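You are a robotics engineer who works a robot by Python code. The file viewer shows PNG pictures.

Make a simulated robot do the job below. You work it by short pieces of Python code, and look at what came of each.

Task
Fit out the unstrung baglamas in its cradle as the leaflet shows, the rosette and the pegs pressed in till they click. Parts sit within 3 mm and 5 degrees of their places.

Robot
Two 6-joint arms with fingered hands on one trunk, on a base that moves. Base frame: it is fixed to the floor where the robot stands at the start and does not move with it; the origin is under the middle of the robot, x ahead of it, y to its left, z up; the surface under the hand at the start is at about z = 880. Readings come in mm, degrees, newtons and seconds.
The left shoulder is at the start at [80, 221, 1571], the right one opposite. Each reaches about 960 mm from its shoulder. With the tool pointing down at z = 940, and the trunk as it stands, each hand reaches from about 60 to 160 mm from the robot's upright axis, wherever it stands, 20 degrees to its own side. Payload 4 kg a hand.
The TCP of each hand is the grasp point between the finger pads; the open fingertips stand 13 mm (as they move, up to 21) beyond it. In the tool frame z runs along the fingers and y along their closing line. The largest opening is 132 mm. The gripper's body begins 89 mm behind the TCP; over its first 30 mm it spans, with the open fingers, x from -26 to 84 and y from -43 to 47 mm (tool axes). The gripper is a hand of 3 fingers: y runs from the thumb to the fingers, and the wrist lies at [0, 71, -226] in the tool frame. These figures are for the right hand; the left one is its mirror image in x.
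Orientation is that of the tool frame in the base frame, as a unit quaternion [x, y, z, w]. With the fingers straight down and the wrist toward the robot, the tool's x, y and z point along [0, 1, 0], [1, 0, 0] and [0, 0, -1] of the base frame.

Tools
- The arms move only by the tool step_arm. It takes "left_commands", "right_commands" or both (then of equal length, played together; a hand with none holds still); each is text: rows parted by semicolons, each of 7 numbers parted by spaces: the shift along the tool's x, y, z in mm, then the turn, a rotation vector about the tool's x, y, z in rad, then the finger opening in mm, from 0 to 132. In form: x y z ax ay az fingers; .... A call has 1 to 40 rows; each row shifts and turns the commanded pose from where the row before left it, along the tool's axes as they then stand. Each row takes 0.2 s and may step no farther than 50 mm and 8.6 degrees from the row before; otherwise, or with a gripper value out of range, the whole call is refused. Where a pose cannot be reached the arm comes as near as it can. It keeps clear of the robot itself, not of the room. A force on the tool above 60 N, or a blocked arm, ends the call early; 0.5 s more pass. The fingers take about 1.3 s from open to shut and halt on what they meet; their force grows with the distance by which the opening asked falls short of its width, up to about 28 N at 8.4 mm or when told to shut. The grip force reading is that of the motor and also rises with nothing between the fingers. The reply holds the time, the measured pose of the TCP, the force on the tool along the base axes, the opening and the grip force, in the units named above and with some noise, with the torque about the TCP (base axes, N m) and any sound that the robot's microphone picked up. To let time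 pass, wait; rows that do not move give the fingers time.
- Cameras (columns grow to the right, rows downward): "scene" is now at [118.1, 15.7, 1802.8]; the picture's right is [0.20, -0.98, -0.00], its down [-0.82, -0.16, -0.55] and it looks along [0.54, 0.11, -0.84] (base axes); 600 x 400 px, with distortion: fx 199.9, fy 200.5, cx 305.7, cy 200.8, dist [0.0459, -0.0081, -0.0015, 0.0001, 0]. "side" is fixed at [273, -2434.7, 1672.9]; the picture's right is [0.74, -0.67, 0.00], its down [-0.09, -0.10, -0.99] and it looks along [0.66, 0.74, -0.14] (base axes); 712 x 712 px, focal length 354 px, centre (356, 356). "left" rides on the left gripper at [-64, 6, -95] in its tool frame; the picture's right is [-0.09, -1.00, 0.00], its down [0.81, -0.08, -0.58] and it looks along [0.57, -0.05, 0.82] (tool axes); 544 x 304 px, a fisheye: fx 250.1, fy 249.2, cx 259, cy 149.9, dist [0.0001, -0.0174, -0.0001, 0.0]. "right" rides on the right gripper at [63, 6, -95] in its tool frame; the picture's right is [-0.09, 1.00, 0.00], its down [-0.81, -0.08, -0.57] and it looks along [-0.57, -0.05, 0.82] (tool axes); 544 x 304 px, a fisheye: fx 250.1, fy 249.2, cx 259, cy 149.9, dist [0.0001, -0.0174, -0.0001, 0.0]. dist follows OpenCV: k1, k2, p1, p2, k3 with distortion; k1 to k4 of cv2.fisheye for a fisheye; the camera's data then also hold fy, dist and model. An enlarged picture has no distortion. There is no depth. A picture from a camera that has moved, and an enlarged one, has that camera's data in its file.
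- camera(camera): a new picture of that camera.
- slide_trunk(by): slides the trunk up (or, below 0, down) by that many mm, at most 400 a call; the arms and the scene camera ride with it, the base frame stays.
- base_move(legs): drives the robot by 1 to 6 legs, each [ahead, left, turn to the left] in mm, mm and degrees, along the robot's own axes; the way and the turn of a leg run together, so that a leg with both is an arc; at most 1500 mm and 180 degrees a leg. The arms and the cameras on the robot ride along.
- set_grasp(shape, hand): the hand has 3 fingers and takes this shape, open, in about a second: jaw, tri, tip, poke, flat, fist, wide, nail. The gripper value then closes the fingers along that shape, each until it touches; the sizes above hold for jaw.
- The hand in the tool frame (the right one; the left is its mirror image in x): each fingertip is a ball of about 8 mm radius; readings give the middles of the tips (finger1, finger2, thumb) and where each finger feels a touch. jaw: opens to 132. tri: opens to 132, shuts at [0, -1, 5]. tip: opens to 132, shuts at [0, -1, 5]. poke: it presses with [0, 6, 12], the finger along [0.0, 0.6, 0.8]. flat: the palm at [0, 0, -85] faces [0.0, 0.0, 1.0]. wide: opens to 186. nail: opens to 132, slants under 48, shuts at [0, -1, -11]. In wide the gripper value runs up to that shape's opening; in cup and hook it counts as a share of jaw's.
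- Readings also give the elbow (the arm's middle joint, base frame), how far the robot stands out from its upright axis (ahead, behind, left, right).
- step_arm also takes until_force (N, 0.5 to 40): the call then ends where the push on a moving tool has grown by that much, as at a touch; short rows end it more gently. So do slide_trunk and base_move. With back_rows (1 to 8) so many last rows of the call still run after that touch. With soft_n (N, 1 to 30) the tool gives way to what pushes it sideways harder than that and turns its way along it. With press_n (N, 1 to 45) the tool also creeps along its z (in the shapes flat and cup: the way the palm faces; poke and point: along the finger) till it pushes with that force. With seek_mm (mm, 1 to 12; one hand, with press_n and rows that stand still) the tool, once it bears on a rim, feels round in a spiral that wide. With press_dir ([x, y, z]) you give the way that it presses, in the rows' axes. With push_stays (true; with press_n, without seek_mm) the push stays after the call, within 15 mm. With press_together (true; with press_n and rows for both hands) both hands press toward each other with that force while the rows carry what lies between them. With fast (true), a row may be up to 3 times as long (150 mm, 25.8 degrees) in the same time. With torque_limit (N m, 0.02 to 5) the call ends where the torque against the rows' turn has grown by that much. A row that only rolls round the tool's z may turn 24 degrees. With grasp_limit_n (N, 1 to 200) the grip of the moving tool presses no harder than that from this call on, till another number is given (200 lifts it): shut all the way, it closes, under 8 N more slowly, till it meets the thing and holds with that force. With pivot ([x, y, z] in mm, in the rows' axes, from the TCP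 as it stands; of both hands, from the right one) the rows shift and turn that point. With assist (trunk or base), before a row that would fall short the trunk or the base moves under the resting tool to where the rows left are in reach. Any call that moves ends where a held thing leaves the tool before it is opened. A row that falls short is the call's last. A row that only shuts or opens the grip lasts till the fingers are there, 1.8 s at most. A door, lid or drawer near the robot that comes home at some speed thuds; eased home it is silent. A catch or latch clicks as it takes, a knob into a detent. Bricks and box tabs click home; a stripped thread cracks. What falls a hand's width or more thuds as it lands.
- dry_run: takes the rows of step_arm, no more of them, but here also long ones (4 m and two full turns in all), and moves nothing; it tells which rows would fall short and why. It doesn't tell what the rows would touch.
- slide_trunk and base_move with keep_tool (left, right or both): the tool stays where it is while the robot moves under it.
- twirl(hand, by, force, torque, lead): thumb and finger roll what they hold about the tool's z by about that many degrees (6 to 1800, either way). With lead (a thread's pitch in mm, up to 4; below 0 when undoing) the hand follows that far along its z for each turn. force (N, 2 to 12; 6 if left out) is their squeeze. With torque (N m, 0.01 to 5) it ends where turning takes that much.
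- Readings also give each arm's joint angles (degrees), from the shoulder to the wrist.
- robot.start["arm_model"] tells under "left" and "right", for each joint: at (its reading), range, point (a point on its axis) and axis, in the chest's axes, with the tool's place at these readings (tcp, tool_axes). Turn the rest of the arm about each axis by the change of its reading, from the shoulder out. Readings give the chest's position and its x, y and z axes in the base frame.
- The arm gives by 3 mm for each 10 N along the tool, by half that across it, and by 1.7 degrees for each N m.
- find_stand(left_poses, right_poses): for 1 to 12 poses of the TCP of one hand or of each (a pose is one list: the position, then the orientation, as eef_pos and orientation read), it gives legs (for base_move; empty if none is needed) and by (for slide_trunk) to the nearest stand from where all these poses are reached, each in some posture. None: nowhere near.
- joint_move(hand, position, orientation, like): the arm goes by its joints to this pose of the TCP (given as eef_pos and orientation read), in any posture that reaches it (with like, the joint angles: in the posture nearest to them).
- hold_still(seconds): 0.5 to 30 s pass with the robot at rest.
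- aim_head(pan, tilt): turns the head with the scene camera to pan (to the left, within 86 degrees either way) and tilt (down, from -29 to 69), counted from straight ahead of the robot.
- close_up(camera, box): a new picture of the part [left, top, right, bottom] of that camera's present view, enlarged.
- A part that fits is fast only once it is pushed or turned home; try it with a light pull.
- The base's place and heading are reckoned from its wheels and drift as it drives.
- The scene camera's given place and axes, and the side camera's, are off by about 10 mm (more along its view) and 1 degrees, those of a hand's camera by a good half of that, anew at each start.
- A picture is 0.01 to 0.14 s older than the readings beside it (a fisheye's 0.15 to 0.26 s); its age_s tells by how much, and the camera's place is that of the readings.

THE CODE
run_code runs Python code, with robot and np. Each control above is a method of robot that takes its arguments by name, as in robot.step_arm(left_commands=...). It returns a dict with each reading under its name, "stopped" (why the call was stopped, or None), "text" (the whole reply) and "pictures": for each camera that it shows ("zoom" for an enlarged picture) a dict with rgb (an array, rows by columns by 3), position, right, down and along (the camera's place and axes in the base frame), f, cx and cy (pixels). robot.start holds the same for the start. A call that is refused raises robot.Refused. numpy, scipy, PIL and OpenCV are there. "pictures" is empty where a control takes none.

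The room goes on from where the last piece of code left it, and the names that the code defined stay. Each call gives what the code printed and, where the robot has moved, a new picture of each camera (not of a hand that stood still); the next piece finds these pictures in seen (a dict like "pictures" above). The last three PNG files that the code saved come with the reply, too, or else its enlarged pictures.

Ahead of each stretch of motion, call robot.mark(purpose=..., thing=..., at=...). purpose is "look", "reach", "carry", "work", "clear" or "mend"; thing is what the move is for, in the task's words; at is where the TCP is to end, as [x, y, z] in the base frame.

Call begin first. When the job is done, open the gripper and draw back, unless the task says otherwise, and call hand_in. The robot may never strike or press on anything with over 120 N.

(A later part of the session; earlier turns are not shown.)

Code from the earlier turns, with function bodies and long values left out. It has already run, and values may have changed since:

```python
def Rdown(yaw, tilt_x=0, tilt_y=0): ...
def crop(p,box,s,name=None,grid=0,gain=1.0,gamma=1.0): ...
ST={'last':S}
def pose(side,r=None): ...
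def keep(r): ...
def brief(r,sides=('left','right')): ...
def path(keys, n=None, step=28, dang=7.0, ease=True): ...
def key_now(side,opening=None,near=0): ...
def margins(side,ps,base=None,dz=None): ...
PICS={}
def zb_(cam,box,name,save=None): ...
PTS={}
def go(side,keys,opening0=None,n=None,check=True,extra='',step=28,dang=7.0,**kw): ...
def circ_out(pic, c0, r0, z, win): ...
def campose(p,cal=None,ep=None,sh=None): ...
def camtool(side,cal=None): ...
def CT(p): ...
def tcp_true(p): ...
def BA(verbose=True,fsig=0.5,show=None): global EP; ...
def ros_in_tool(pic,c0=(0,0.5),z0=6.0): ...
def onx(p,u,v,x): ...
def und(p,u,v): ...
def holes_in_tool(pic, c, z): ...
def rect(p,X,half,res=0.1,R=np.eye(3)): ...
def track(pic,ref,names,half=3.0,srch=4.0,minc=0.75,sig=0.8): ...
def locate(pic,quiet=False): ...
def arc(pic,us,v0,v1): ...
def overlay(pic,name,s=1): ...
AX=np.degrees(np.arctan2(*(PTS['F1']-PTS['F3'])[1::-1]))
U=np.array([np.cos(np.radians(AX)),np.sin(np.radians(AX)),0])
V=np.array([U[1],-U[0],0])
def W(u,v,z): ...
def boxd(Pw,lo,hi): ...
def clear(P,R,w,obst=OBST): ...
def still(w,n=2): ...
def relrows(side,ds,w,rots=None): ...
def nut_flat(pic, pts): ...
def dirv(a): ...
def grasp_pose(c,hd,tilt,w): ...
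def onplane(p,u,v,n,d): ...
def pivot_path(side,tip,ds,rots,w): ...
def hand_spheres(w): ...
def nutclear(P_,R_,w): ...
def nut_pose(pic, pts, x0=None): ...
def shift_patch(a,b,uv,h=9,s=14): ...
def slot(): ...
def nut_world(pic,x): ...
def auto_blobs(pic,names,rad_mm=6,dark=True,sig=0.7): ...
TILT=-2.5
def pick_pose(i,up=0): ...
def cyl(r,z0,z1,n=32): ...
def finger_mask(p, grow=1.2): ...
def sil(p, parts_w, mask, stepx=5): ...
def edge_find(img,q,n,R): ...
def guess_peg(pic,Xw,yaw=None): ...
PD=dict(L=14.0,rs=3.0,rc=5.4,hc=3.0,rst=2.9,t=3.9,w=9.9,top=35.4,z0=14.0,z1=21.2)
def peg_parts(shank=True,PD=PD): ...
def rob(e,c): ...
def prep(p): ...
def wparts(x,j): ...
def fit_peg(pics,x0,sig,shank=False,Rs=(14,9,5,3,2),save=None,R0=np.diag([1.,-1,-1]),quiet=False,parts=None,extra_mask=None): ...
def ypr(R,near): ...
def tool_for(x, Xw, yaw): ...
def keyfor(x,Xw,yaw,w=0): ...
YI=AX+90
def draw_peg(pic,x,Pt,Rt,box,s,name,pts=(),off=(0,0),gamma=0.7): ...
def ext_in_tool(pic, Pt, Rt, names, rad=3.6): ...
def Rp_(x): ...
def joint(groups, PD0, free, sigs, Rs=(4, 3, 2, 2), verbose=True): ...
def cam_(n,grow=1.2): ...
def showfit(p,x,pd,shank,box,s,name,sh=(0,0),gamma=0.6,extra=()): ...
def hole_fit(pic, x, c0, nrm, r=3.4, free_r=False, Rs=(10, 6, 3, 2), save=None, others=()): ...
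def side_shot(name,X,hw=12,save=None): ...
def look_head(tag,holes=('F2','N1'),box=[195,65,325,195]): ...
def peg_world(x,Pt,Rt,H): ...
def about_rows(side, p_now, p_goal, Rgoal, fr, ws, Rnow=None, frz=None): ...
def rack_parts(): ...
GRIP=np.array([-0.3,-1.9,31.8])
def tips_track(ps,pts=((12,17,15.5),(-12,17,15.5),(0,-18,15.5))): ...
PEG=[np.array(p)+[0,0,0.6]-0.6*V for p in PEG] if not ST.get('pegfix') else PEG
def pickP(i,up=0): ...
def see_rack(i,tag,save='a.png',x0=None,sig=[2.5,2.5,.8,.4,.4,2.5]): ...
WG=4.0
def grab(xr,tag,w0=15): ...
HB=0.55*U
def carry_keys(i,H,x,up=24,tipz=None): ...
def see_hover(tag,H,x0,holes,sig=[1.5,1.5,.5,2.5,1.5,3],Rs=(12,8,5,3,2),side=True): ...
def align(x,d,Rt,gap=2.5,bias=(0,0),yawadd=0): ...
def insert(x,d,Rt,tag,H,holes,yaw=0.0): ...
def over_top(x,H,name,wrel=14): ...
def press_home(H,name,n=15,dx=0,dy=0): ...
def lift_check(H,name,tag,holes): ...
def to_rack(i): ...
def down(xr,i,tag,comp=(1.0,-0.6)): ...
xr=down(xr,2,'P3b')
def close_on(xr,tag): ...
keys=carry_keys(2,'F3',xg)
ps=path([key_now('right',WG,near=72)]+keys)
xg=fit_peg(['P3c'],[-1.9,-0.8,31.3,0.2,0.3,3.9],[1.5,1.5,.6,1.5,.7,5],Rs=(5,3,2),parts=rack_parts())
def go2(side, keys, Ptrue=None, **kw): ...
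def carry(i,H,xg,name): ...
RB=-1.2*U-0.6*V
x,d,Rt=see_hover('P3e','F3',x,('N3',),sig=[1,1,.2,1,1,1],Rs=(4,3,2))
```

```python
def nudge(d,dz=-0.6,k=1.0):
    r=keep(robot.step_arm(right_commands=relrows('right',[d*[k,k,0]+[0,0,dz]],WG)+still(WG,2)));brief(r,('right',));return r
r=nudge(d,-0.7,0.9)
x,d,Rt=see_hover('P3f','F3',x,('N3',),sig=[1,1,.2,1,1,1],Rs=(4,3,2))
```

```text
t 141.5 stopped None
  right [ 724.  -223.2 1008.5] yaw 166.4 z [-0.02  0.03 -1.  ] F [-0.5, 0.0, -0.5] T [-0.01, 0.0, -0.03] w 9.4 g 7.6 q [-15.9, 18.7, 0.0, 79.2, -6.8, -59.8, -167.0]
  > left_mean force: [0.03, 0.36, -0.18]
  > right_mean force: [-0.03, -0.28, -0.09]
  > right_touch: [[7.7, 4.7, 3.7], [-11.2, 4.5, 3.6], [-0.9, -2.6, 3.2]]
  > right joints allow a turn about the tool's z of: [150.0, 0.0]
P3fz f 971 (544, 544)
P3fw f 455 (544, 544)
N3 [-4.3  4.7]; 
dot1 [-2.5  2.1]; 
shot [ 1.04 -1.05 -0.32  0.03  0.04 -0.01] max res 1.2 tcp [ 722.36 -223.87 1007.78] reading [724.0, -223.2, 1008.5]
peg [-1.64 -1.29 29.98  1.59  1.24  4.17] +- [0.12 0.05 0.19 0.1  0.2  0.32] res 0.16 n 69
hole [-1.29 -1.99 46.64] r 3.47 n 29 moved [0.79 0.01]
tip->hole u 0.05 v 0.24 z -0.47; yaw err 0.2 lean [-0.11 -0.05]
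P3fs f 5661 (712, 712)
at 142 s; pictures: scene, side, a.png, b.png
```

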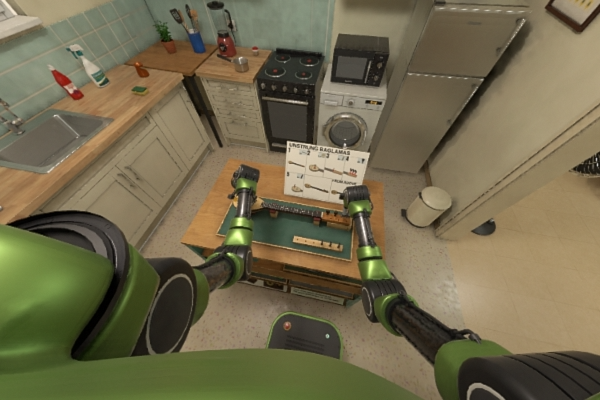

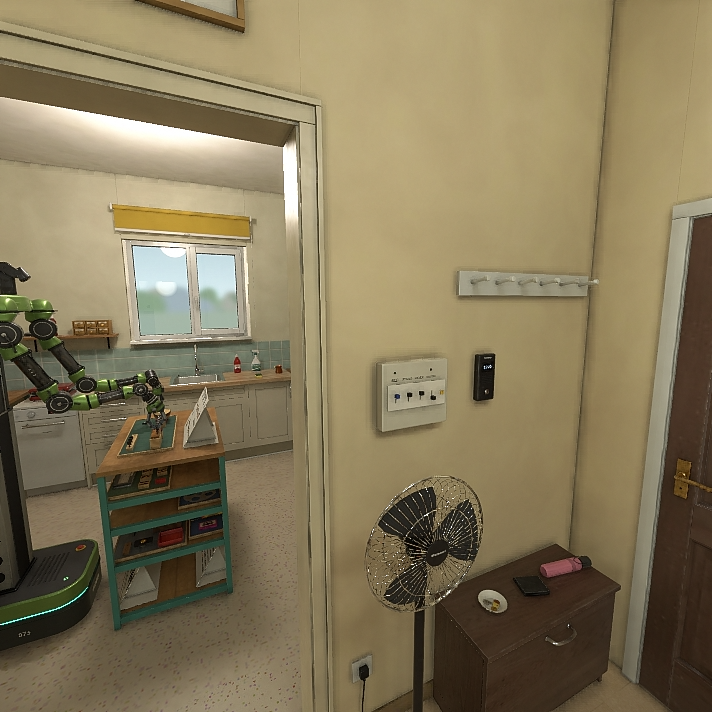

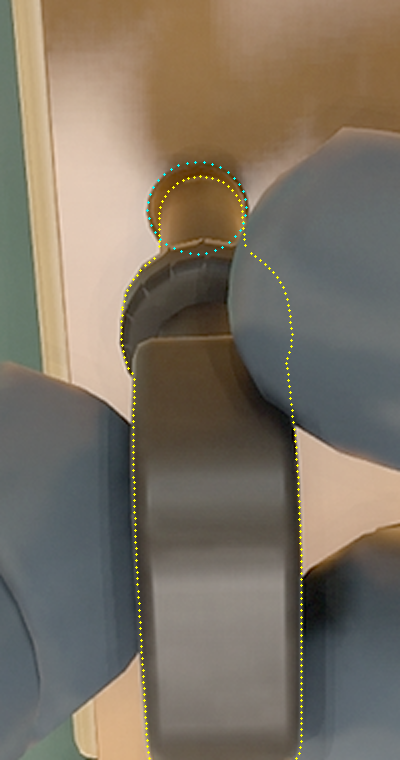

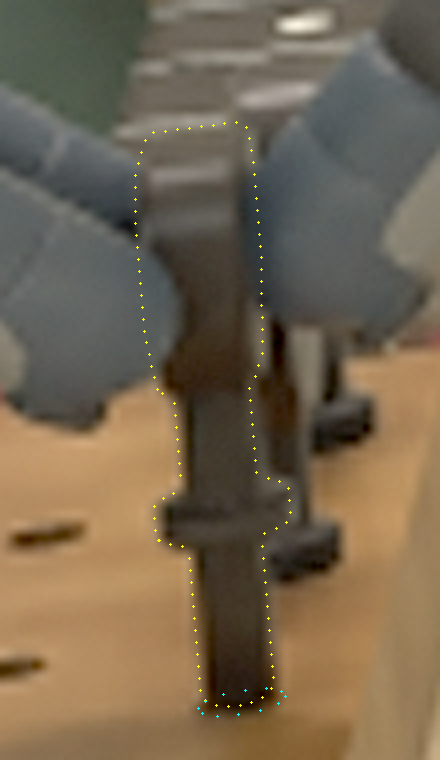

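```python
x,o,a=insert(x,d*[0,0,1],Rt,'P3g','F3',('N3',),yaw=0)
```

```text
t 143.5 stopped None
  right [ 724.  -224.4  997.7] yaw 166.4 z [-0.02  0.03 -1.  ] F [-0.3, -0.7, 3.5] T [-0.01, 0.0, 0.04] w 9.2 g 8.4 q [-16.0, 18.7, 0.0, 77.2, -7.0, -57.9, -166.6]
  > left_mean force: [-0.21, 0.18, -0.39]
  > right_mean force: [-0.06, -0.34, 3.21]
  > right_touch: [[7.9, 6.3, 5.1], [-11.3, 3.7, 4.2], [-1.4, -3.4, 3.7]]
  > right joints allow a turn about the tool's z of: [130.0, 0.0]
[[12.5, 9.9, 5.5], [-12.9, 9.4, 4.0], [-0.6, -9.8, 1.9]]
P3gz f 981 (544, 544)
P3gw f 455 (544, 544)
N3 [-2.6  0.5]; 

shot [ 0.59 -0.08 -0.12  0.    0.01  0.  ] max res 0.7 tcp [ 723.11 -223.41  996.4 ] reading [724.0, -224.4, 997.7]
peg [-1.67 -1.01 29.69  1.3   2.14  7.4 ] +- [0.2  0.08 0.35 0.14 0.41 0.38] res 0.25 n 59
collar - hole: u 0.34 v 0.19 z 5.59; yaw err -3.1, lean [-0.32  0.96]
P3gs f 5661 (712, 712)
at 144 s; pictures: scene, right, side, a.png, b.png
```

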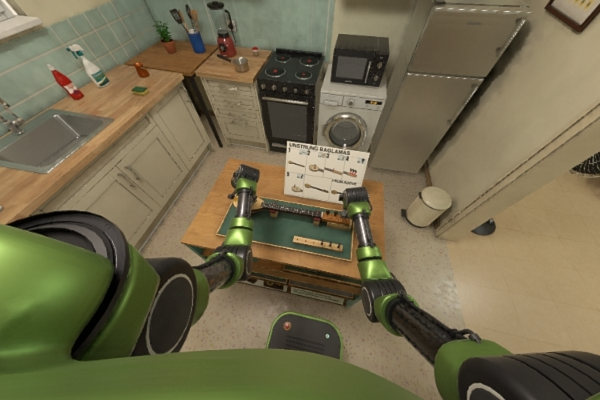

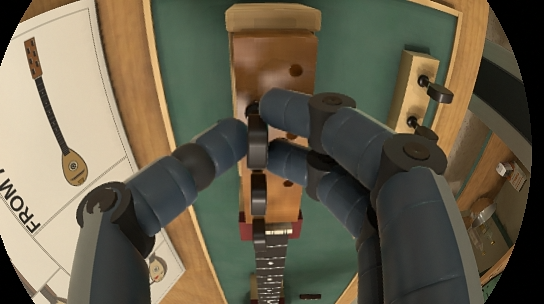

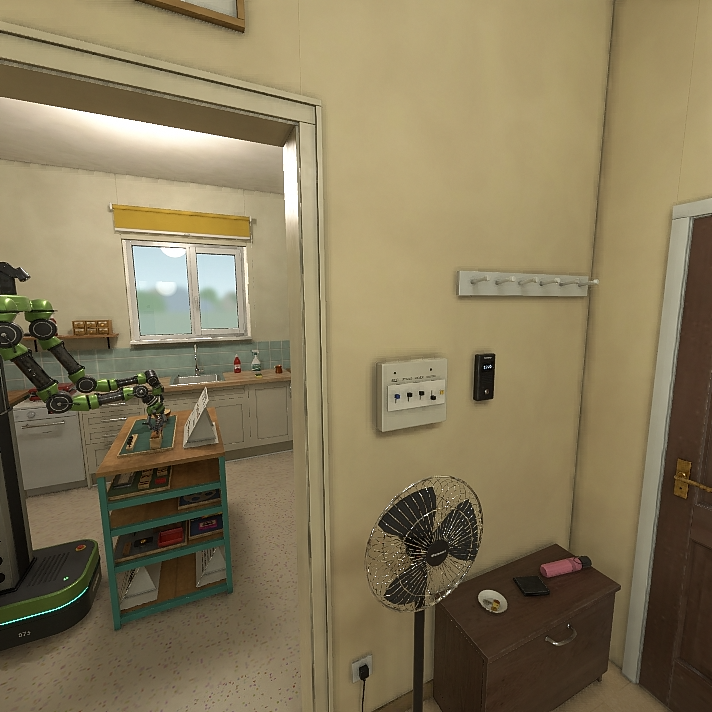

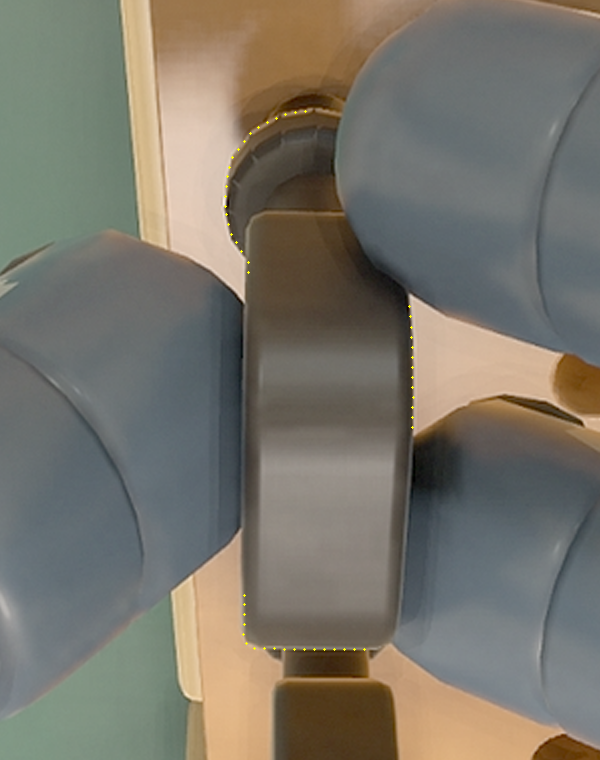

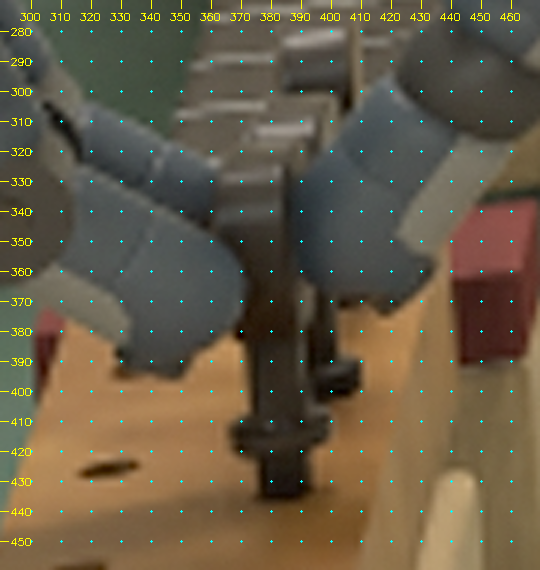

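```python
print([j['range'] for j in robot.start['arm_model']['right']['joints']] if 'joints' in robot.start['arm_model']['right'] else robot.start['arm_model']['right'])
aa=np.radians(3.8)
txt=relrows('right',[[0,0,2.0],[0,0,0.3],[0,0,0]],WG,rots=[[0,0,0],[0,0,aa*0.55],[0,0,aa*0.45]])
print(robot.dry_run(right_commands=txt)['text'])
```

```text
{'at': [10.04, 44.28, 0.0, 32.5, -7.14, -116.04, -10.89], 'range': [[-107.0, 107.0], [-66.0, 124.0], [0.0, 0.0], [2.0, 147.0], [-164.0, 164.0], [-115.0, 115.0], [-172.0, 172.0]], 'point': [[73.8, -220.3, 104.1], [74.2, -220.4, 0.5], [151.8, -234.1, -79.8], [359.6, -270.8, -240.4], [456.2, -287.9, -302.0], [679.3, -327.4, -354.4], [634.7, -327.4, -408.3]], 'axis': [[0.0037, -0.0003, -1.0], [-0.1743, -0.9847, -0.0004], [0.0, 0.0, 0.0], [-0.1743, -0.9847, -0.0004], [0.9594, -0.1698, -0.2251], [-0.1454, -0.982, 0.1208], [-0.6382, -0.0002, -0.7699]], 'slides': [False, False, False, False, False, False, False], 'tcp': [610.0, -327.4, -580.4], 'tool_axes': [[0.0, 1.0, -0.0003], [1.0, 0.0, 0.006], [0.006, -0.0003, -1.0]]}
every row is in reach
right fingertips at the last pose, as now bent (base frame): [[713.0, -234.0, 994.0], [717.0, -211.0, 996.0], [735.0, -226.0, 997.0]]
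at 144 s; pictures: scene, side
```

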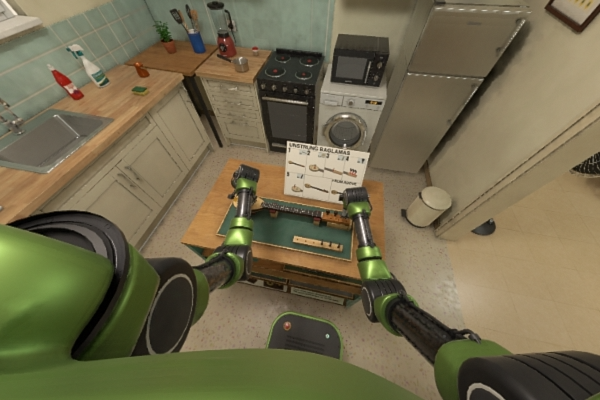

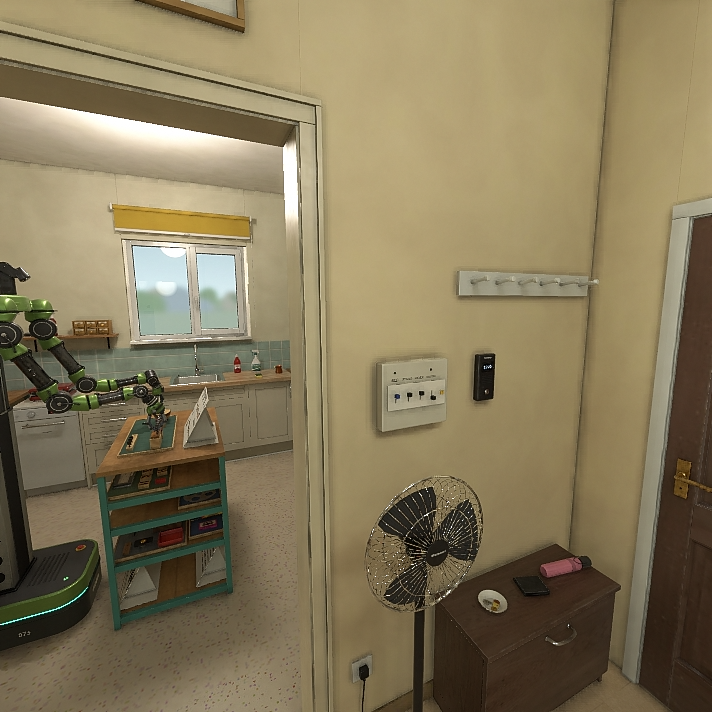

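```python
def turn_peg(x,deg,tag,H,holes,up=2.0):
    aa=np.radians(deg);robot.mark(purpose='work',thing='peg',at=list(map(float,PTS[H]+[0,0,37])))
    txt=relrows('right',[[0,0,up],[0,0,0.2],[0,0,0]],WG,rots=[[0,0,0],[0,0,aa*0.55],[0,0,aa*0.45]])
    r=keep(robot.step_arm(right_commands=txt+still(WG,2),pivot=[float(x[0]),float(x[1]),35.0]));brief(r,('right',));print(r['right_fingertips'])
    Pt,Rt=look_head(tag,holes)
    x=fit_peg([tag+'z'],x,[.7,.7,.4,1,1,4],shank=False,Rs=(10,8,4,3,2),save='a.png');o,a=peg_world(x,Pt,Rt,H);return x,o,a
x,o,a=turn_peg(x,3.3,'P3h','F3',('N3',))
```

```text
t 144.8 stopped None
  right [ 724.8 -222.6  997.6] yaw 170.0 z [-0.02  0.03 -1.  ] F [-0.9, 0.1, -0.3] T [-0.03, 0.04, 0.01] w 9.1 g 8.2 q [-15.5, 18.6, 0.0, 77.5, -3.8, -57.6, -171.5]
  > left_mean force: [0.15, -0.24, 0.12]
  > right_mean force: [-0.66, -0.48, -0.6]
  > right_touch: [[7.4, 5.2, 5.0], [-10.8, 3.6, 4.6], [-0.7, -3.2, 2.8]]
  > right joints allow a turn about the tool's z of: [140.0, 0.0]
[[12.6, 10.8, 5.2], [-11.9, 8.8, 4.1], [0.3, -10.5, 2.6]]
P3hz f 981 (544, 544)
P3hw f 455 (544, 544)
N3 [-4.8  4.8]; 

shot [ 1.06 -1.   -0.45  0.03  0.03  0.  ] max res 1.2 tcp [ 723.21 -223.28  997.43] reading [724.8, -222.6, 997.6]
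peg [-0.99 -0.88 29.65  0.92  2.59  9.52] +- [0.17 0.08 0.36 0.15 0.39 0.29] res 0.16 n 63
collar - hole: u -0.07 v 0.17 z 6.66; yaw err -1.5, lean [-0.47  1.21]
at 145 s; pictures: scene, right, side, a.png
```

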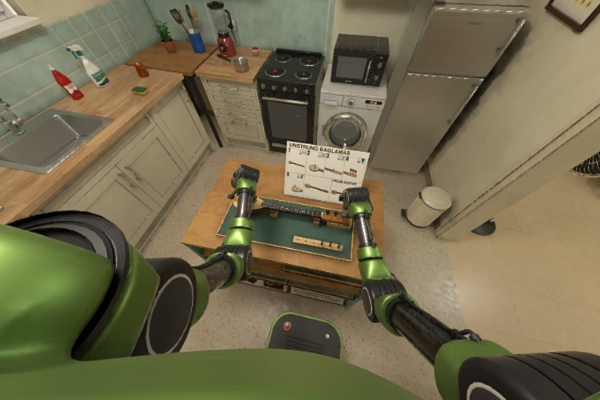

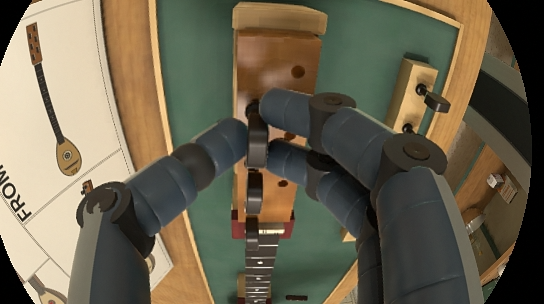

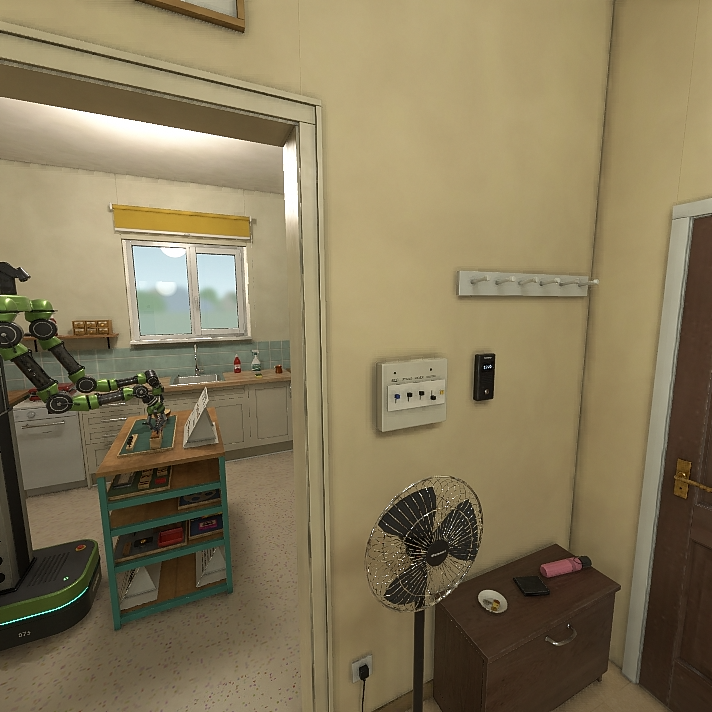

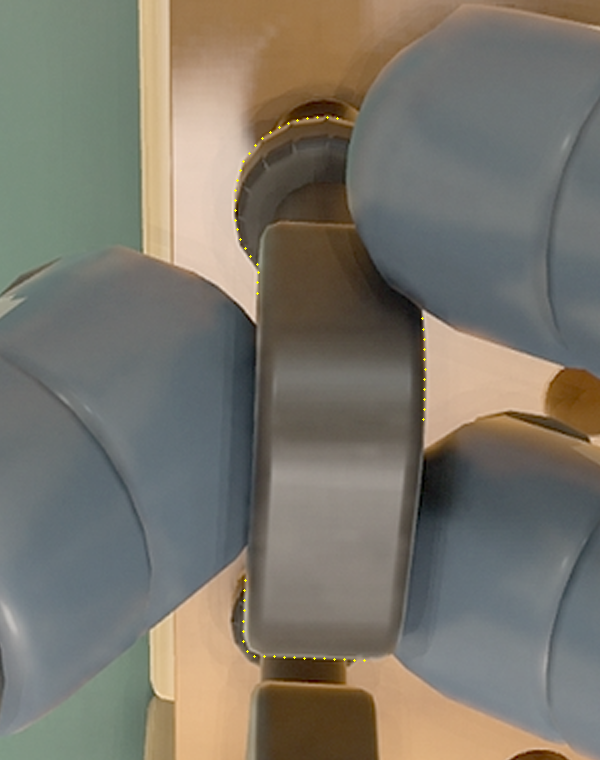

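```python
def release_rise(x,H,name,tag,holes,wrel=14,gx=0.4):
    robot.mark(purpose='reach',thing=name,at=list(map(float,PTS[H]+[0,0,59])))
    txt=about_rows('right',x[:3],[gx,1.6,53.0],Rdown(YI,0,0),[0,0.1,0.55,1],[wrel]*4,frz=[0,0.3,0.72,1])
    r=keep(robot.step_arm(right_commands=txt+still(wrel,1),grasp_limit_n=200));brief(r,('right',));ST['open_right']=wrel
    Pt,Rt=look_head(tag,holes,box=[195,45,325,175])
    x=fit_peg([tag+'z'],guess_peg(tag+'w',PTS[H]+HB+[0,0,6],YI),[1,1,1,2,2,4],shank=False,Rs=(14,10,8,4,3,2),save='a.png');o,a=peg_world(x,Pt,Rt,H)
    top=x[:3]+Rp_(x)@[0,0,PD['top']];print('top in tool',top);return x,top
x,top=release_rise(x,'F3','peg 3','P3i',('N3',),gx=0.7)
```

```text
t 146.7 stopped None
  right [ 725.7 -221.8 1022.3] yaw 162.2 z [-0.  0. -1.] F [0.6, -0.9, 0.5] T [0.0, 0.0, -0.01] w 14.4 g 0.1 q [-17.5, 18.7, 0.0, 81.2, -12.3, -61.7, -161.1]
  > right joints allow a turn about the tool's z of: [330.0, 0.0]
P3iz f 958 (544, 544)
P3iw f 455 (544, 544)
N3 [-2.9  3.5]; 
dot1 [-1.8  1.3]; 
shot [ 0.72 -0.75 -0.41  0.02  0.03 -0.  ] max res 0.8 tcp [ 724.79 -222.27 1021.3 ] reading [725.7, -221.8, 1022.3]
peg [-0.63  1.05 54.   -0.81  1.68  1.08] +- [0.24 0.06 0.67 0.15 0.47 0.29] res 0.16 n 110
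collar - hole: u 0.08 v 0.18 z 6.17; yaw err -0.9, lean [-1.    1.83]
top in tool [-1.67  0.54 18.41]
at 147 s; pictures: scene, right, side, a.png
```

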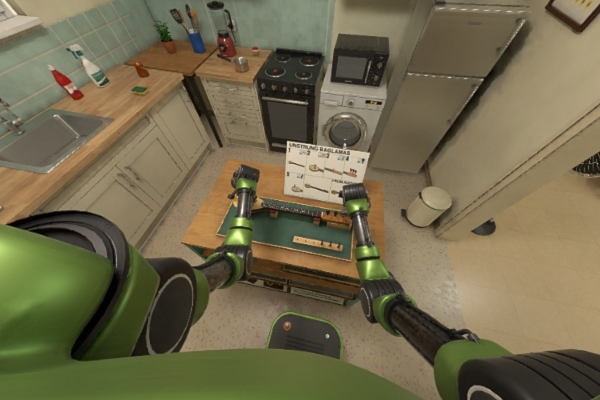

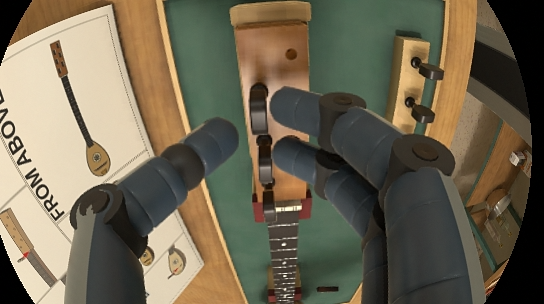

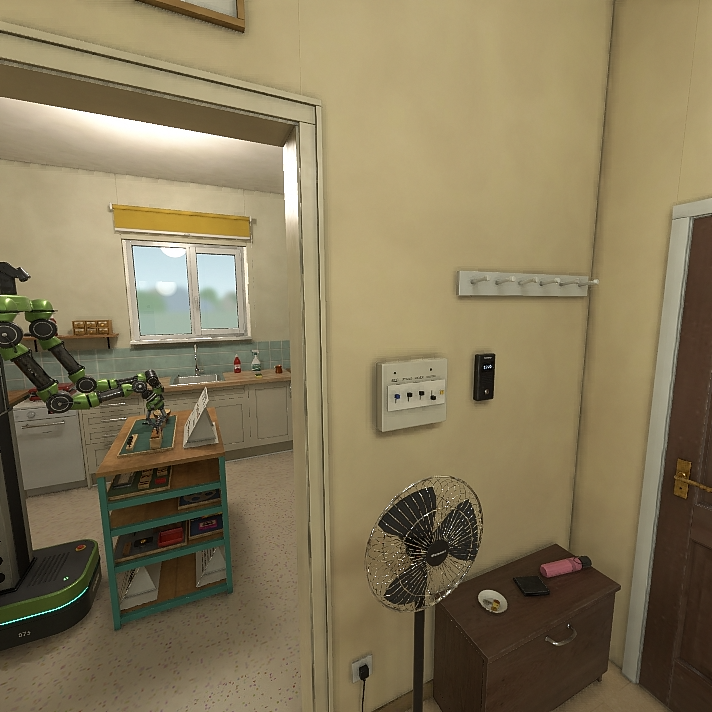

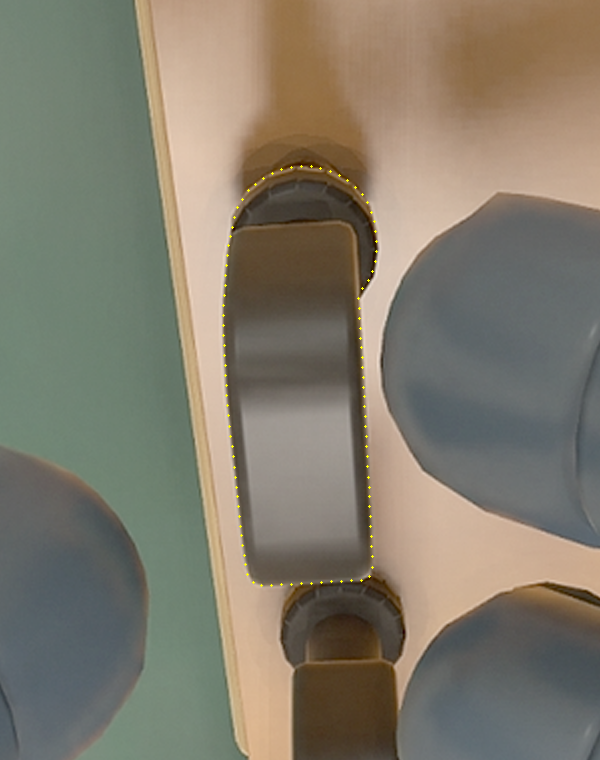

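```python
def shut_press(x,top,H,name,aim=(0.2,1.4),n=15):
    m=(top+x[:3])/2;dx,dy=m[0]-aim[0],m[1]-aim[1]
    robot.mark(purpose='work',thing=name,at=list(map(float,PTS[H]+[0,0,47])))
    r=keep(robot.step_arm(right_commands='%.2f %.2f 0 0 0 0 0'%(dx,dy)));ST['open_right']=0;print(r['right_fingertips'],r['right_gripper_width'])
    r=keep(robot.step_arm(right_commands='; '.join(['0 %.2f 0 0 0 0 0'%y for y in (0,0,0,.2,.3,.3,.2,0,0,0)]),press_n=n));brief(r,('right',));print(r['right_fingertips']);return r
r=shut_press(x,top,'F3','peg 3')
side_shot('P3js',PTS['F3']+[0,0,20],8);crop(PICS['P3js'],[290,240,470,450],3,'b.png',grid=10,gamma=0.7)
if 'snap' in r['text']: x,o,a=lift_check('F3','peg 3','P3k',('N3',))
```

```text
[[12.0, 5.7, 4.4], [-11.5, 5.9, 5.3], [0.2, -9.4, 4.4]] 0.0
t 149.7 stopped None
  right [ 729.3 -221.  1007.1] yaw 162.2 z [ 0.   -0.01 -1.  ] F [-0.1, -2.5, 14.5] T [-0.04, 0.06, 0.02] w 0.0 g 27.2 q [-17.7, 19.0, 0.0, 78.1, -12.9, -58.7, -160.2]
  > left_mean force: [0.12, -0.12, 0.13]
  > right_mean force: [0.42, -2.18, 14.21]
  > right_touch: [-, -, [2.5, 2.9, 4.1]]
  > right joints allow a turn about the tool's z of: [130.0, -10.0]
  > heard: snap
[[11.9, -1.5, 3.1], [-12.4, -1.4, 2.9], [-0.2, 1.4, -1.5]]
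P3js f 5661 (712, 712)
t 151.0 stopped None
  right [ 725.5 -220.3 1019.4] yaw 162.2 z [-0. -0. -1.] F [0.0, -1.0, -0.5] T [0.03, 0.0, -0.01] w 15.9 g 0.0 q [-17.7, 18.6, 0.0, 80.9, -12.5, -61.4, -160.8]
  > right joints allow a turn about the tool's z of: [330.0, -10.0]
P3kz f 958 (544, 544)
P3kw f 455 (544, 544)
N3 [-2.3  0.6]; 
dot1 [-1.4  1.4]; 
shot [ 0.64 -0.29  0.41  0.03  0.02 -0.  ] max res 0.7 tcp [ 724.43 -219.98 1018.44] reading [725.5, -220.3, 1019.4]
peg [ 1.34  0.13 57.43  0.1   0.64 -1.04] +- [0.2  0.07 0.57 0.15 0.39 0.29] res 0.23 n 107
collar - hole: u 0.17 v -0.01 z -0.13; yaw err 1.2, lean [-0.17  0.79]
at 151 s; pictures: scene, side, b.png, a.png
```

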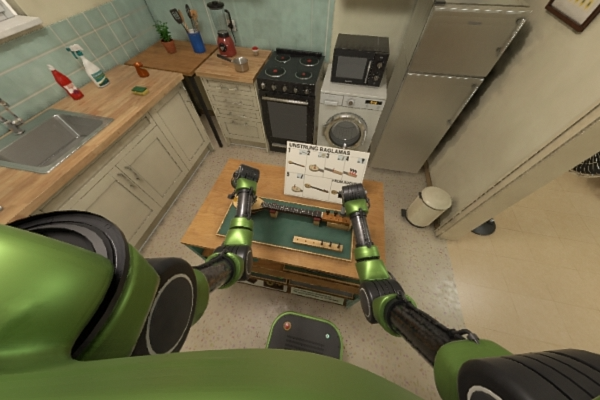

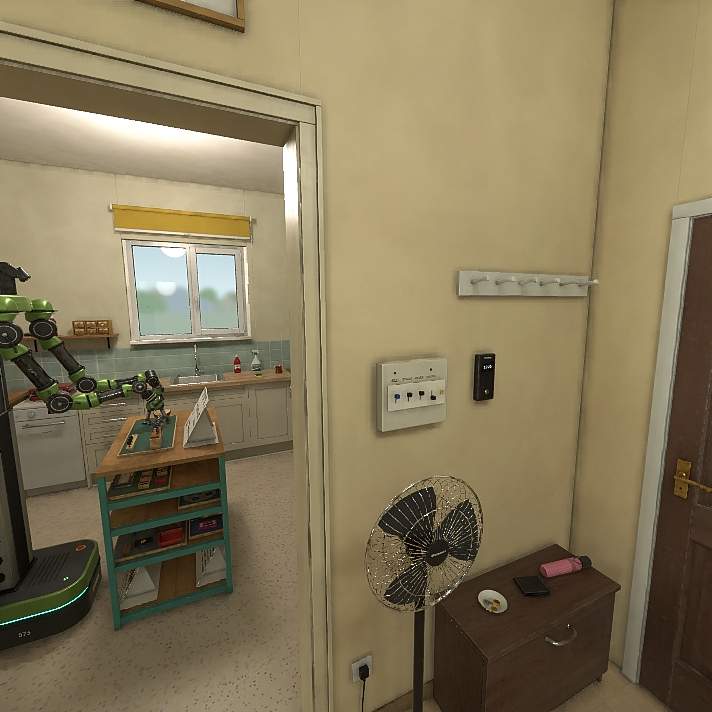

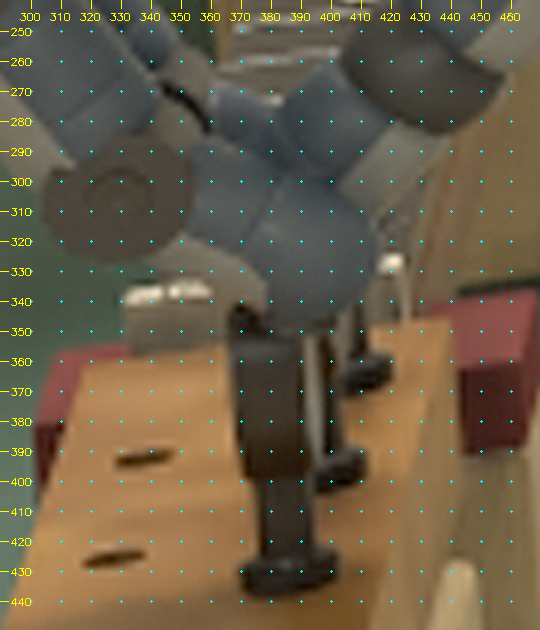

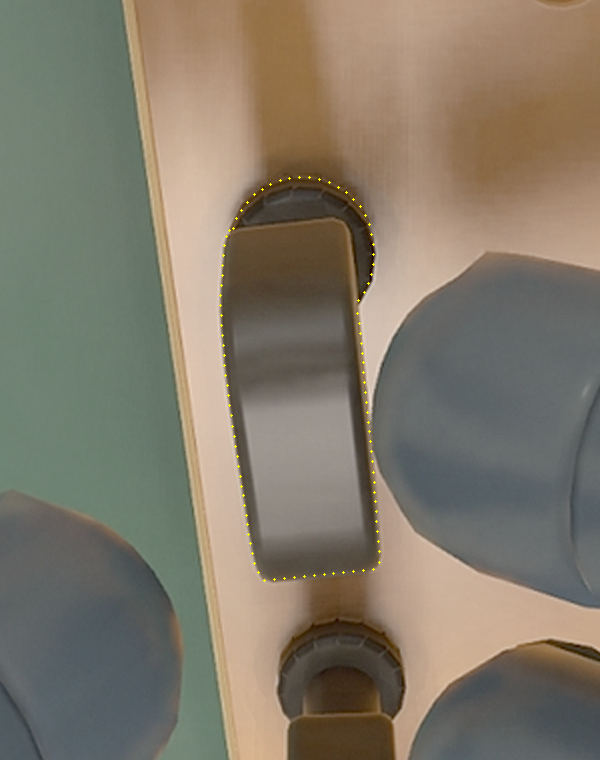

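```python
for i in (3,4,5):
    print(i,[margins('right',[(pickP(i,up),Rdown(AX,TILT,0),0)])[0][0] for up in (0,11,22,30)],margins('right',[(pickP(i,22),Rdown(AX,TILT,0),0)])[1])
for H in ('N1','N2','N3'):
    print(H,[margins('right',[(PTS[H]+[0,0,z],Rdown(y,-2.5,0),0)])[0][0] for z in (37,56) for y in (156,162,168)])
PEG=[np.array(p)+RB for p in PEG];RB=np.zeros(3)
keys=to_rack(3);ps=path([key_now('right',15,near=160)]+keys);m=margins('right',ps);print(m);tips_track(ps)
```

```text
3 [np.float64(7.0), np.float64(6.0), np.float64(4.0), np.float64(3.0)] [ -36.   18.    0.   72.  -32. -111.  -61.]
4 [np.float64(8.0), np.float64(6.0), np.float64(5.0), np.float64(4.0)] [ -32.   15.    0.   77.  -34. -110.  -66.]
5 [np.float64(9.0), np.float64(8.0), np.float64(6.0), np.float64(5.0)] [ -27.   12.    0.   82.  -35. -109.  -70.]
N1 [np.float64(26.0), np.float64(19.0), np.float64(11.0), np.float64(25.0), np.float64(18.0), np.float64(11.0)]
N2 [np.float64(21.0), np.float64(14.0), np.float64(7.0), np.float64(20.0), np.float64(13.0), np.float64(6.0)]
N3 [np.float64(17.0), np.float64(9.0), np.float64(2.0), np.float64(16.0), np.float64(9.0), np.float64(1.0)]
(array([11., 16., 21., 26., 32., 39., 37., 33., 29., 25., 21., 17., 14., 11.,  8.,  5.,  4.,  5.,  6.]), array([ -36.,   19.,    0.,   70.,  -32., -109.,  -60.]))
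162 [(1, 741, 1004), (25, 741, 1004), (13, 776, 1004)]
159 [(5, 733, 1006), (29, 734, 1006), (15, 769, 1005)]
155 [(10, 724, 1007), (34, 727, 1007), (17, 760, 1007)]
150 [(15, 714, 1008), (39, 719, 1008), (20, 751, 1008)]
145 [(21, 703, 1009), (44, 710, 1009), (23, 740, 1008)]
140 [(28, 693, 1009), (51, 702, 1009), (26, 729, 1008)]
134 [(36, 682, 1008), (57, 693, 1008), (30, 718, 1007)]
127 [(45, 671, 1005), (64, 685, 1005), (35, 707, 1004)]
121 [(54, 660, 1000), (72, 676, 1000), (40, 695, 999)]
114 [(63, 650, 995), (79, 668, 995), (45, 683, 993)]
107 [(72, 641, 988), (86, 661, 988), (50, 671, 987)]
100 [(81, 633, 981), (92, 654, 981), (56, 660, 980)]
94 [(88, 625, 974), (97, 647, 974), (60, 649, 973)]
88 [(94, 618, 968), (101, 641, 968), (64, 639, 967)]
82 [(101, 611, 963), (105, 635, 963), (68, 629, 961)]
77 [(106, 605, 957), (108, 629, 957), (72, 620, 955)]
73 [(108, 603, 950), (109, 627, 950), (74, 616, 949)]
72 [(109, 603, 943), (109, 627, 943), (74, 615, 941)]
72 [(109, 603, 935), (109, 627, 935), (74, 615, 934)]
at 151 s; pictures: none, as the robot has not moved
```

```python
GRIP=np.array([-0.1,-1.7,33.0])
Ptrue=tcp_true('P3kw')[0]
robot.mark(purpose='reach',thing='peg 4',at=list(map(float,pickP(3))))
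r=go2('right',to_rack(3),Ptrue,opening0=15,extra=still(15,2))
xr=see_rack(3,'P4a')
assert abs(xr[0])<4 and abs(xr[1]+2)<4 and 37<xr[2]<46
xr=down(xr,3,'P4b',comp=(0.4,-0.4))
```

```text
t 155.8 stopped None
  right [ 617.2 -103.4  950.3] yaw 72.0 z [ 0.02  0.05 -1.  ] F [-0.2, -0.5, 0.3] T [0.01, 0.01, 0.0] w 16.2 g 0.0 q [-35.5, 18.4, 0.0, 70.2, -31.7, -108.9, -59.9]
  > left_mean force: [-0.22, -0.22, 0.15]
  > right_mean force: [0.26, 0.34, 0.14]
  > right joints allow a turn about the tool's z of: [10.0, -110.0]
  rows 18 min margin 4.0 err [ 2.72 -0.21 -1.93] tips [[11.8, 16.0, 4.5], [-11.5, 15.6, 4.9], [-0.1, -15.7, 3.7]]
P4a f 1067 (544, 544)
guess [ 2.26 -2.93 40.52  2.82  0.03 -0.  ]
peg [ 1.31 -2.5  40.82  2.74  0.26 -0.97] +- [0.12 0.06 0.29 0.1  0.25 0.21] res 0.16 n 130
  peg - map [ 0.45  0.95 -0.28]
t 156.6 stopped None
  right [ 615.  -104.3  942.9] yaw 72.0 z [ 0.02  0.05 -1.  ] F [0.4, 0.6, 0.6] T [-0.01, 0.01, -0.02] w 16.2 g 0.0 q [-35.4, 18.4, 0.0, 68.9, -31.5, -107.8, -59.4]
  > right joints allow a turn about the tool's z of: [20.0, -110.0]
P4b f 1067 (544, 544)
guess [-0.1  -1.7  33.    2.74  0.26 -0.97]
peg [ 1.16 -0.56 34.92  2.75  0.1  -0.97] +- [0.11 0.05 0.24 0.08 0.22 0.2 ] res 0.17 n 137
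  peg - map [ 0.05 -0.27 -1.42]
at 157 s; pictures: scene, right, side, a.png
```

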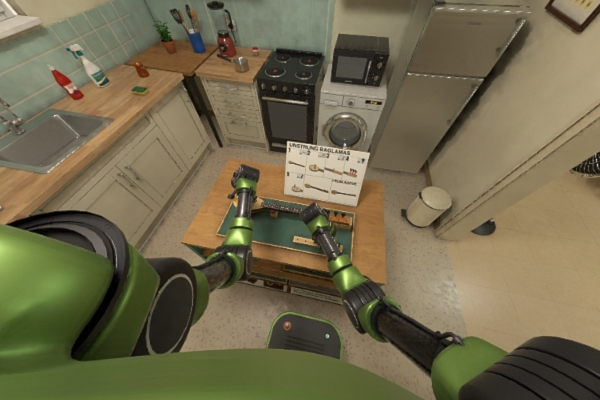

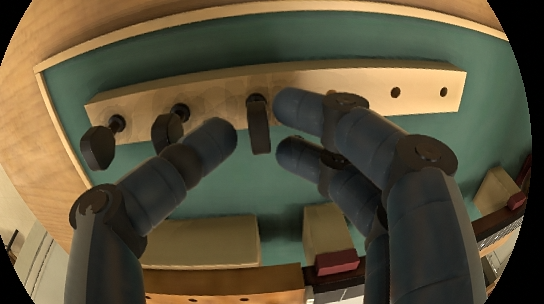

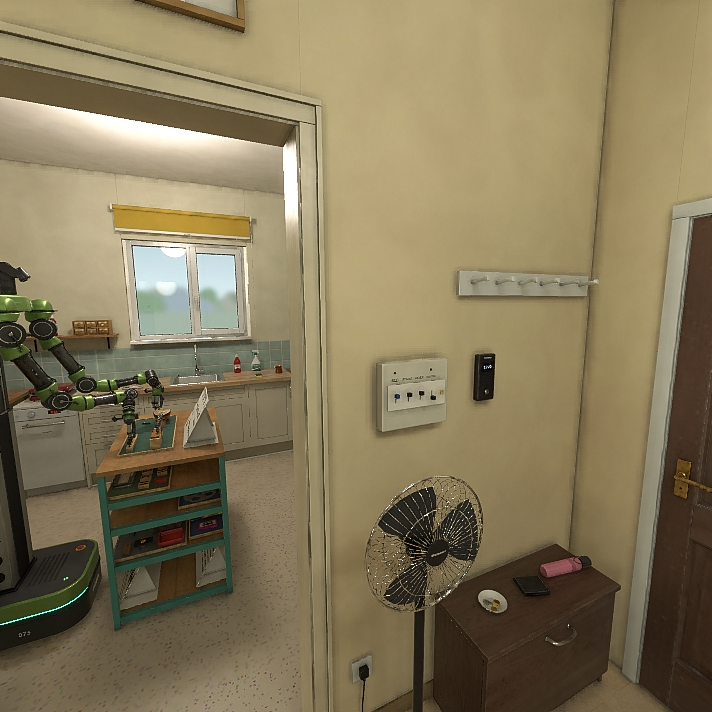

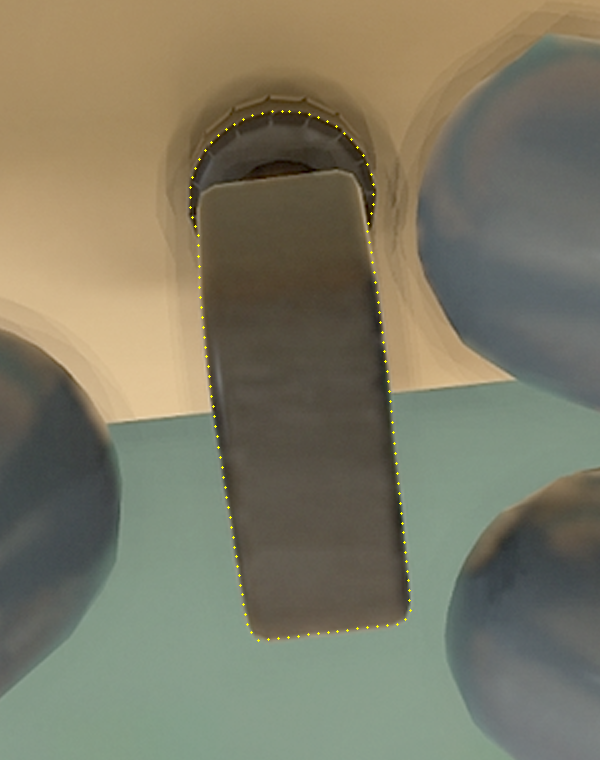

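```python
def tweak(xr,i,tag,d):
    r=keep(robot.step_arm(right_commands='%.2f %.2f %.2f 0 0 0 15'%tuple(d)+still(15,1)));brief(r,('right',))
    return see_rack(i,tag,x0=np.r_[xr[:3]-d,xr[3:]],sig=[2,2,.8,.3,.3,1.5])
xr=tweak(xr,3,'P4c',np.array([1.5,1.0,1.5]))
```

```text
t 157.2 stopped None
  right [ 612.7 -102.4  941.3] yaw 72.0 z [ 0.02  0.05 -1.  ] F [-0.3, 0.0, 0.7] T [-0.01, 0.04, 0.0] w 16.2 g 0.1 q [-35.6, 18.2, 0.0, 68.9, -31.4, -107.7, -59.1]
  > right joints allow a turn about the tool's z of: [20.0, -110.0]
P4c f 1067 (544, 544)
guess [-0.34 -1.56 33.42  2.75  0.1  -0.97]
peg [ 0.88 -1.15 33.36  2.76  0.2  -0.95] +- [0.11 0.05 0.23 0.08 0.22 0.19] res 0.2 n 140
  peg - map [ 1.05 -1.62 -1.5 ]
at 157 s; pictures: scene, side, a.png
```

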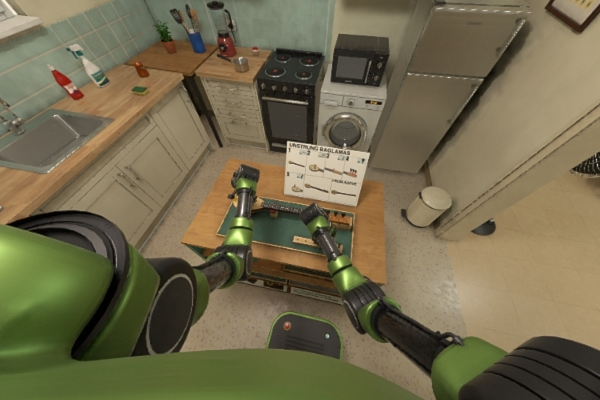

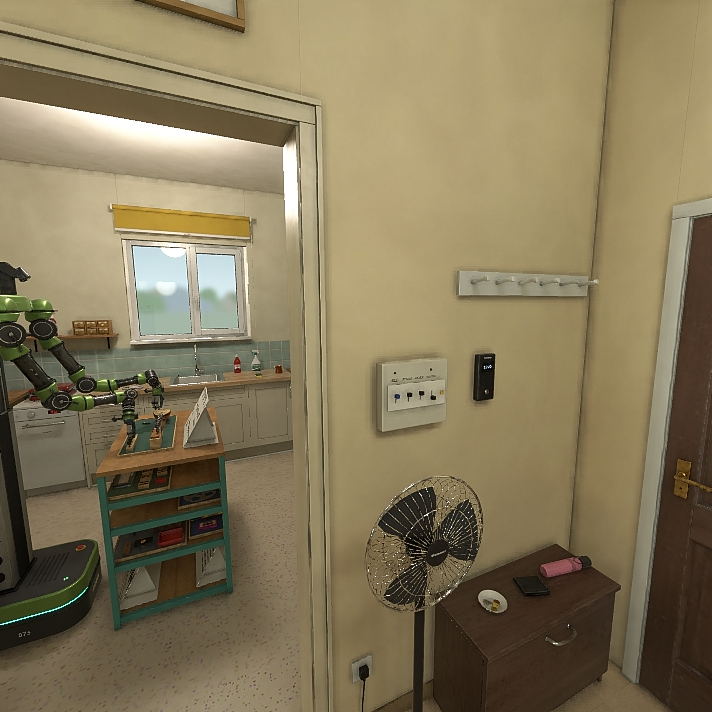

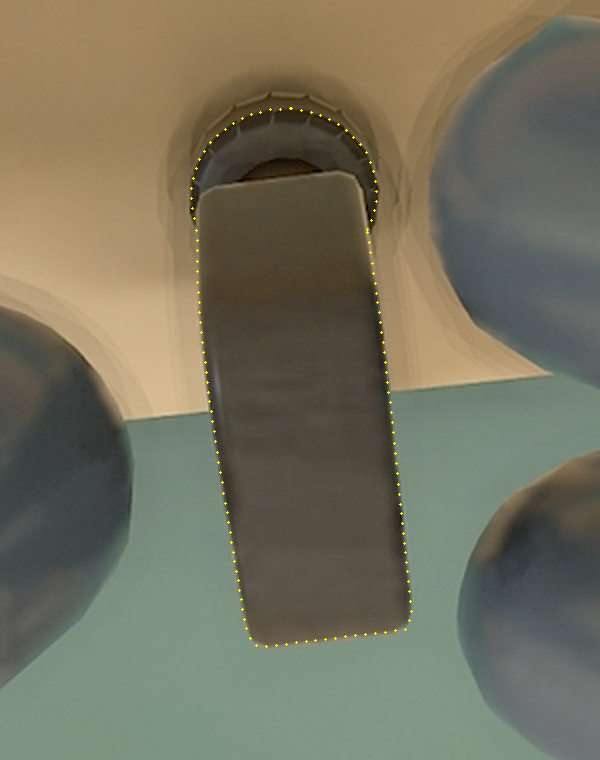

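```python
xg=close_on(xr+[0.1,0,0,0,0,0],'P4d')
keys=carry_keys(3,'N1',xg);ps=path([key_now('right',WG,near=72)]+keys);print(margins('right',ps));tips_track(ps,((0,-3.5,48.5),(12,11,15.5),(-12,11,15.5),(0,-12,15.5)))
```

```text
t 159.1 stopped None
  right [ 612.  -101.8  943.1] yaw 72.0 z [ 0.02  0.05 -1.  ] F [-0.3, -0.8, -0.2] T [0.0, -0.02, 0.01] w 6.2 g 5.7 q [-35.8, 18.0, 0.0, 69.4, -31.4, -108.0, -59.0]
  > left_mean force: [0.14, -0.19, -0.24]
  > right_mean force: [0.02, -0.09, -0.21]
  > right_touch: [[6.7, 5.8, 4.0], [-9.1, 4.0, 4.4], [-2.8, -1.9, 3.4]]
  > right joints allow a turn about the tool's z of: [20.0, -110.0]
[[11.1, 7.6, 4.2], [-12.0, 9.3, 3.6], [0.2, -9.3, 3.2]]
P4d f 1067 (544, 544)
peg [ 0.38 -0.4  33.37  2.08 -0.78 -4.97] +- [0.37 0.17 0.54 0.38 0.67 0.6 ] res 0.23 n 41
(array([ 7.,  6.,  5.,  4.,  4.,  7., 10., 13., 16., 19., 22., 26., 29., 32., 36., 39., 37., 32., 28., 24.]), array([ -25.,   21.,    0.,   78.,  -20.,  -66., -148.]))
72 [(90, 614, 894), (103, 602, 928), (103, 626, 928), (80, 614, 927)]
72 [(90, 614, 901), (103, 602, 934), (103, 626, 934), (80, 614, 933)]
72 [(90, 614, 908), (103, 602, 942), (103, 626, 942), (80, 614, 940)]
72 [(90, 614, 916), (103, 602, 950), (103, 626, 950), (80, 614, 949)]
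74 [(90, 618, 923), (103, 605, 957), (103, 629, 957), (80, 618, 955)]
79 [(90, 629, 929), (101, 616, 963), (104, 640, 963), (80, 630, 962)]
86 [(89, 642, 935), (98, 627, 969), (104, 651, 969), (79, 644, 968)]
92 [(87, 650, 941), (95, 634, 975), (103, 657, 975), (78, 653, 974)]
98 [(85, 656, 948), (92, 640, 981), (102, 662, 981), (76, 661, 980)]
104 [(83, 662, 955), (88, 645, 988), (101, 665, 988), (75, 667, 987)]
111 [(81, 667, 961), (84, 650, 995), (99, 669, 994), (73, 674, 993)]
118 [(79, 672, 966), (79, 655, 1000), (97, 672, 1000), (72, 680, 999)]
124 [(76, 678, 971), (75, 661, 1004), (94, 675, 1004), (71, 686, 1003)]
130 [(74, 685, 973), (72, 667, 1007), (92, 680, 1006), (70, 693, 1006)]
136 [(73, 692, 974), (68, 675, 1008), (90, 686, 1007), (69, 701, 1007)]
141 [(71, 701, 974), (65, 685, 1007), (88, 693, 1007), (68, 710, 1006)]
146 [(71, 711, 973), (63, 695, 1007), (86, 702, 1007), (68, 721, 1006)]
150 [(70, 721, 973), (62, 706, 1006), (85, 711, 1006), (69, 731, 1005)]
154 [(70, 731, 971), (60, 716, 1005), (84, 719, 1005), (69, 740, 1004)]
157 [(69, 739, 970), (59, 725, 1004), (83, 727, 1003), (69, 749, 1003)]
at 159 s; pictures: scene, right, side, a.png
```

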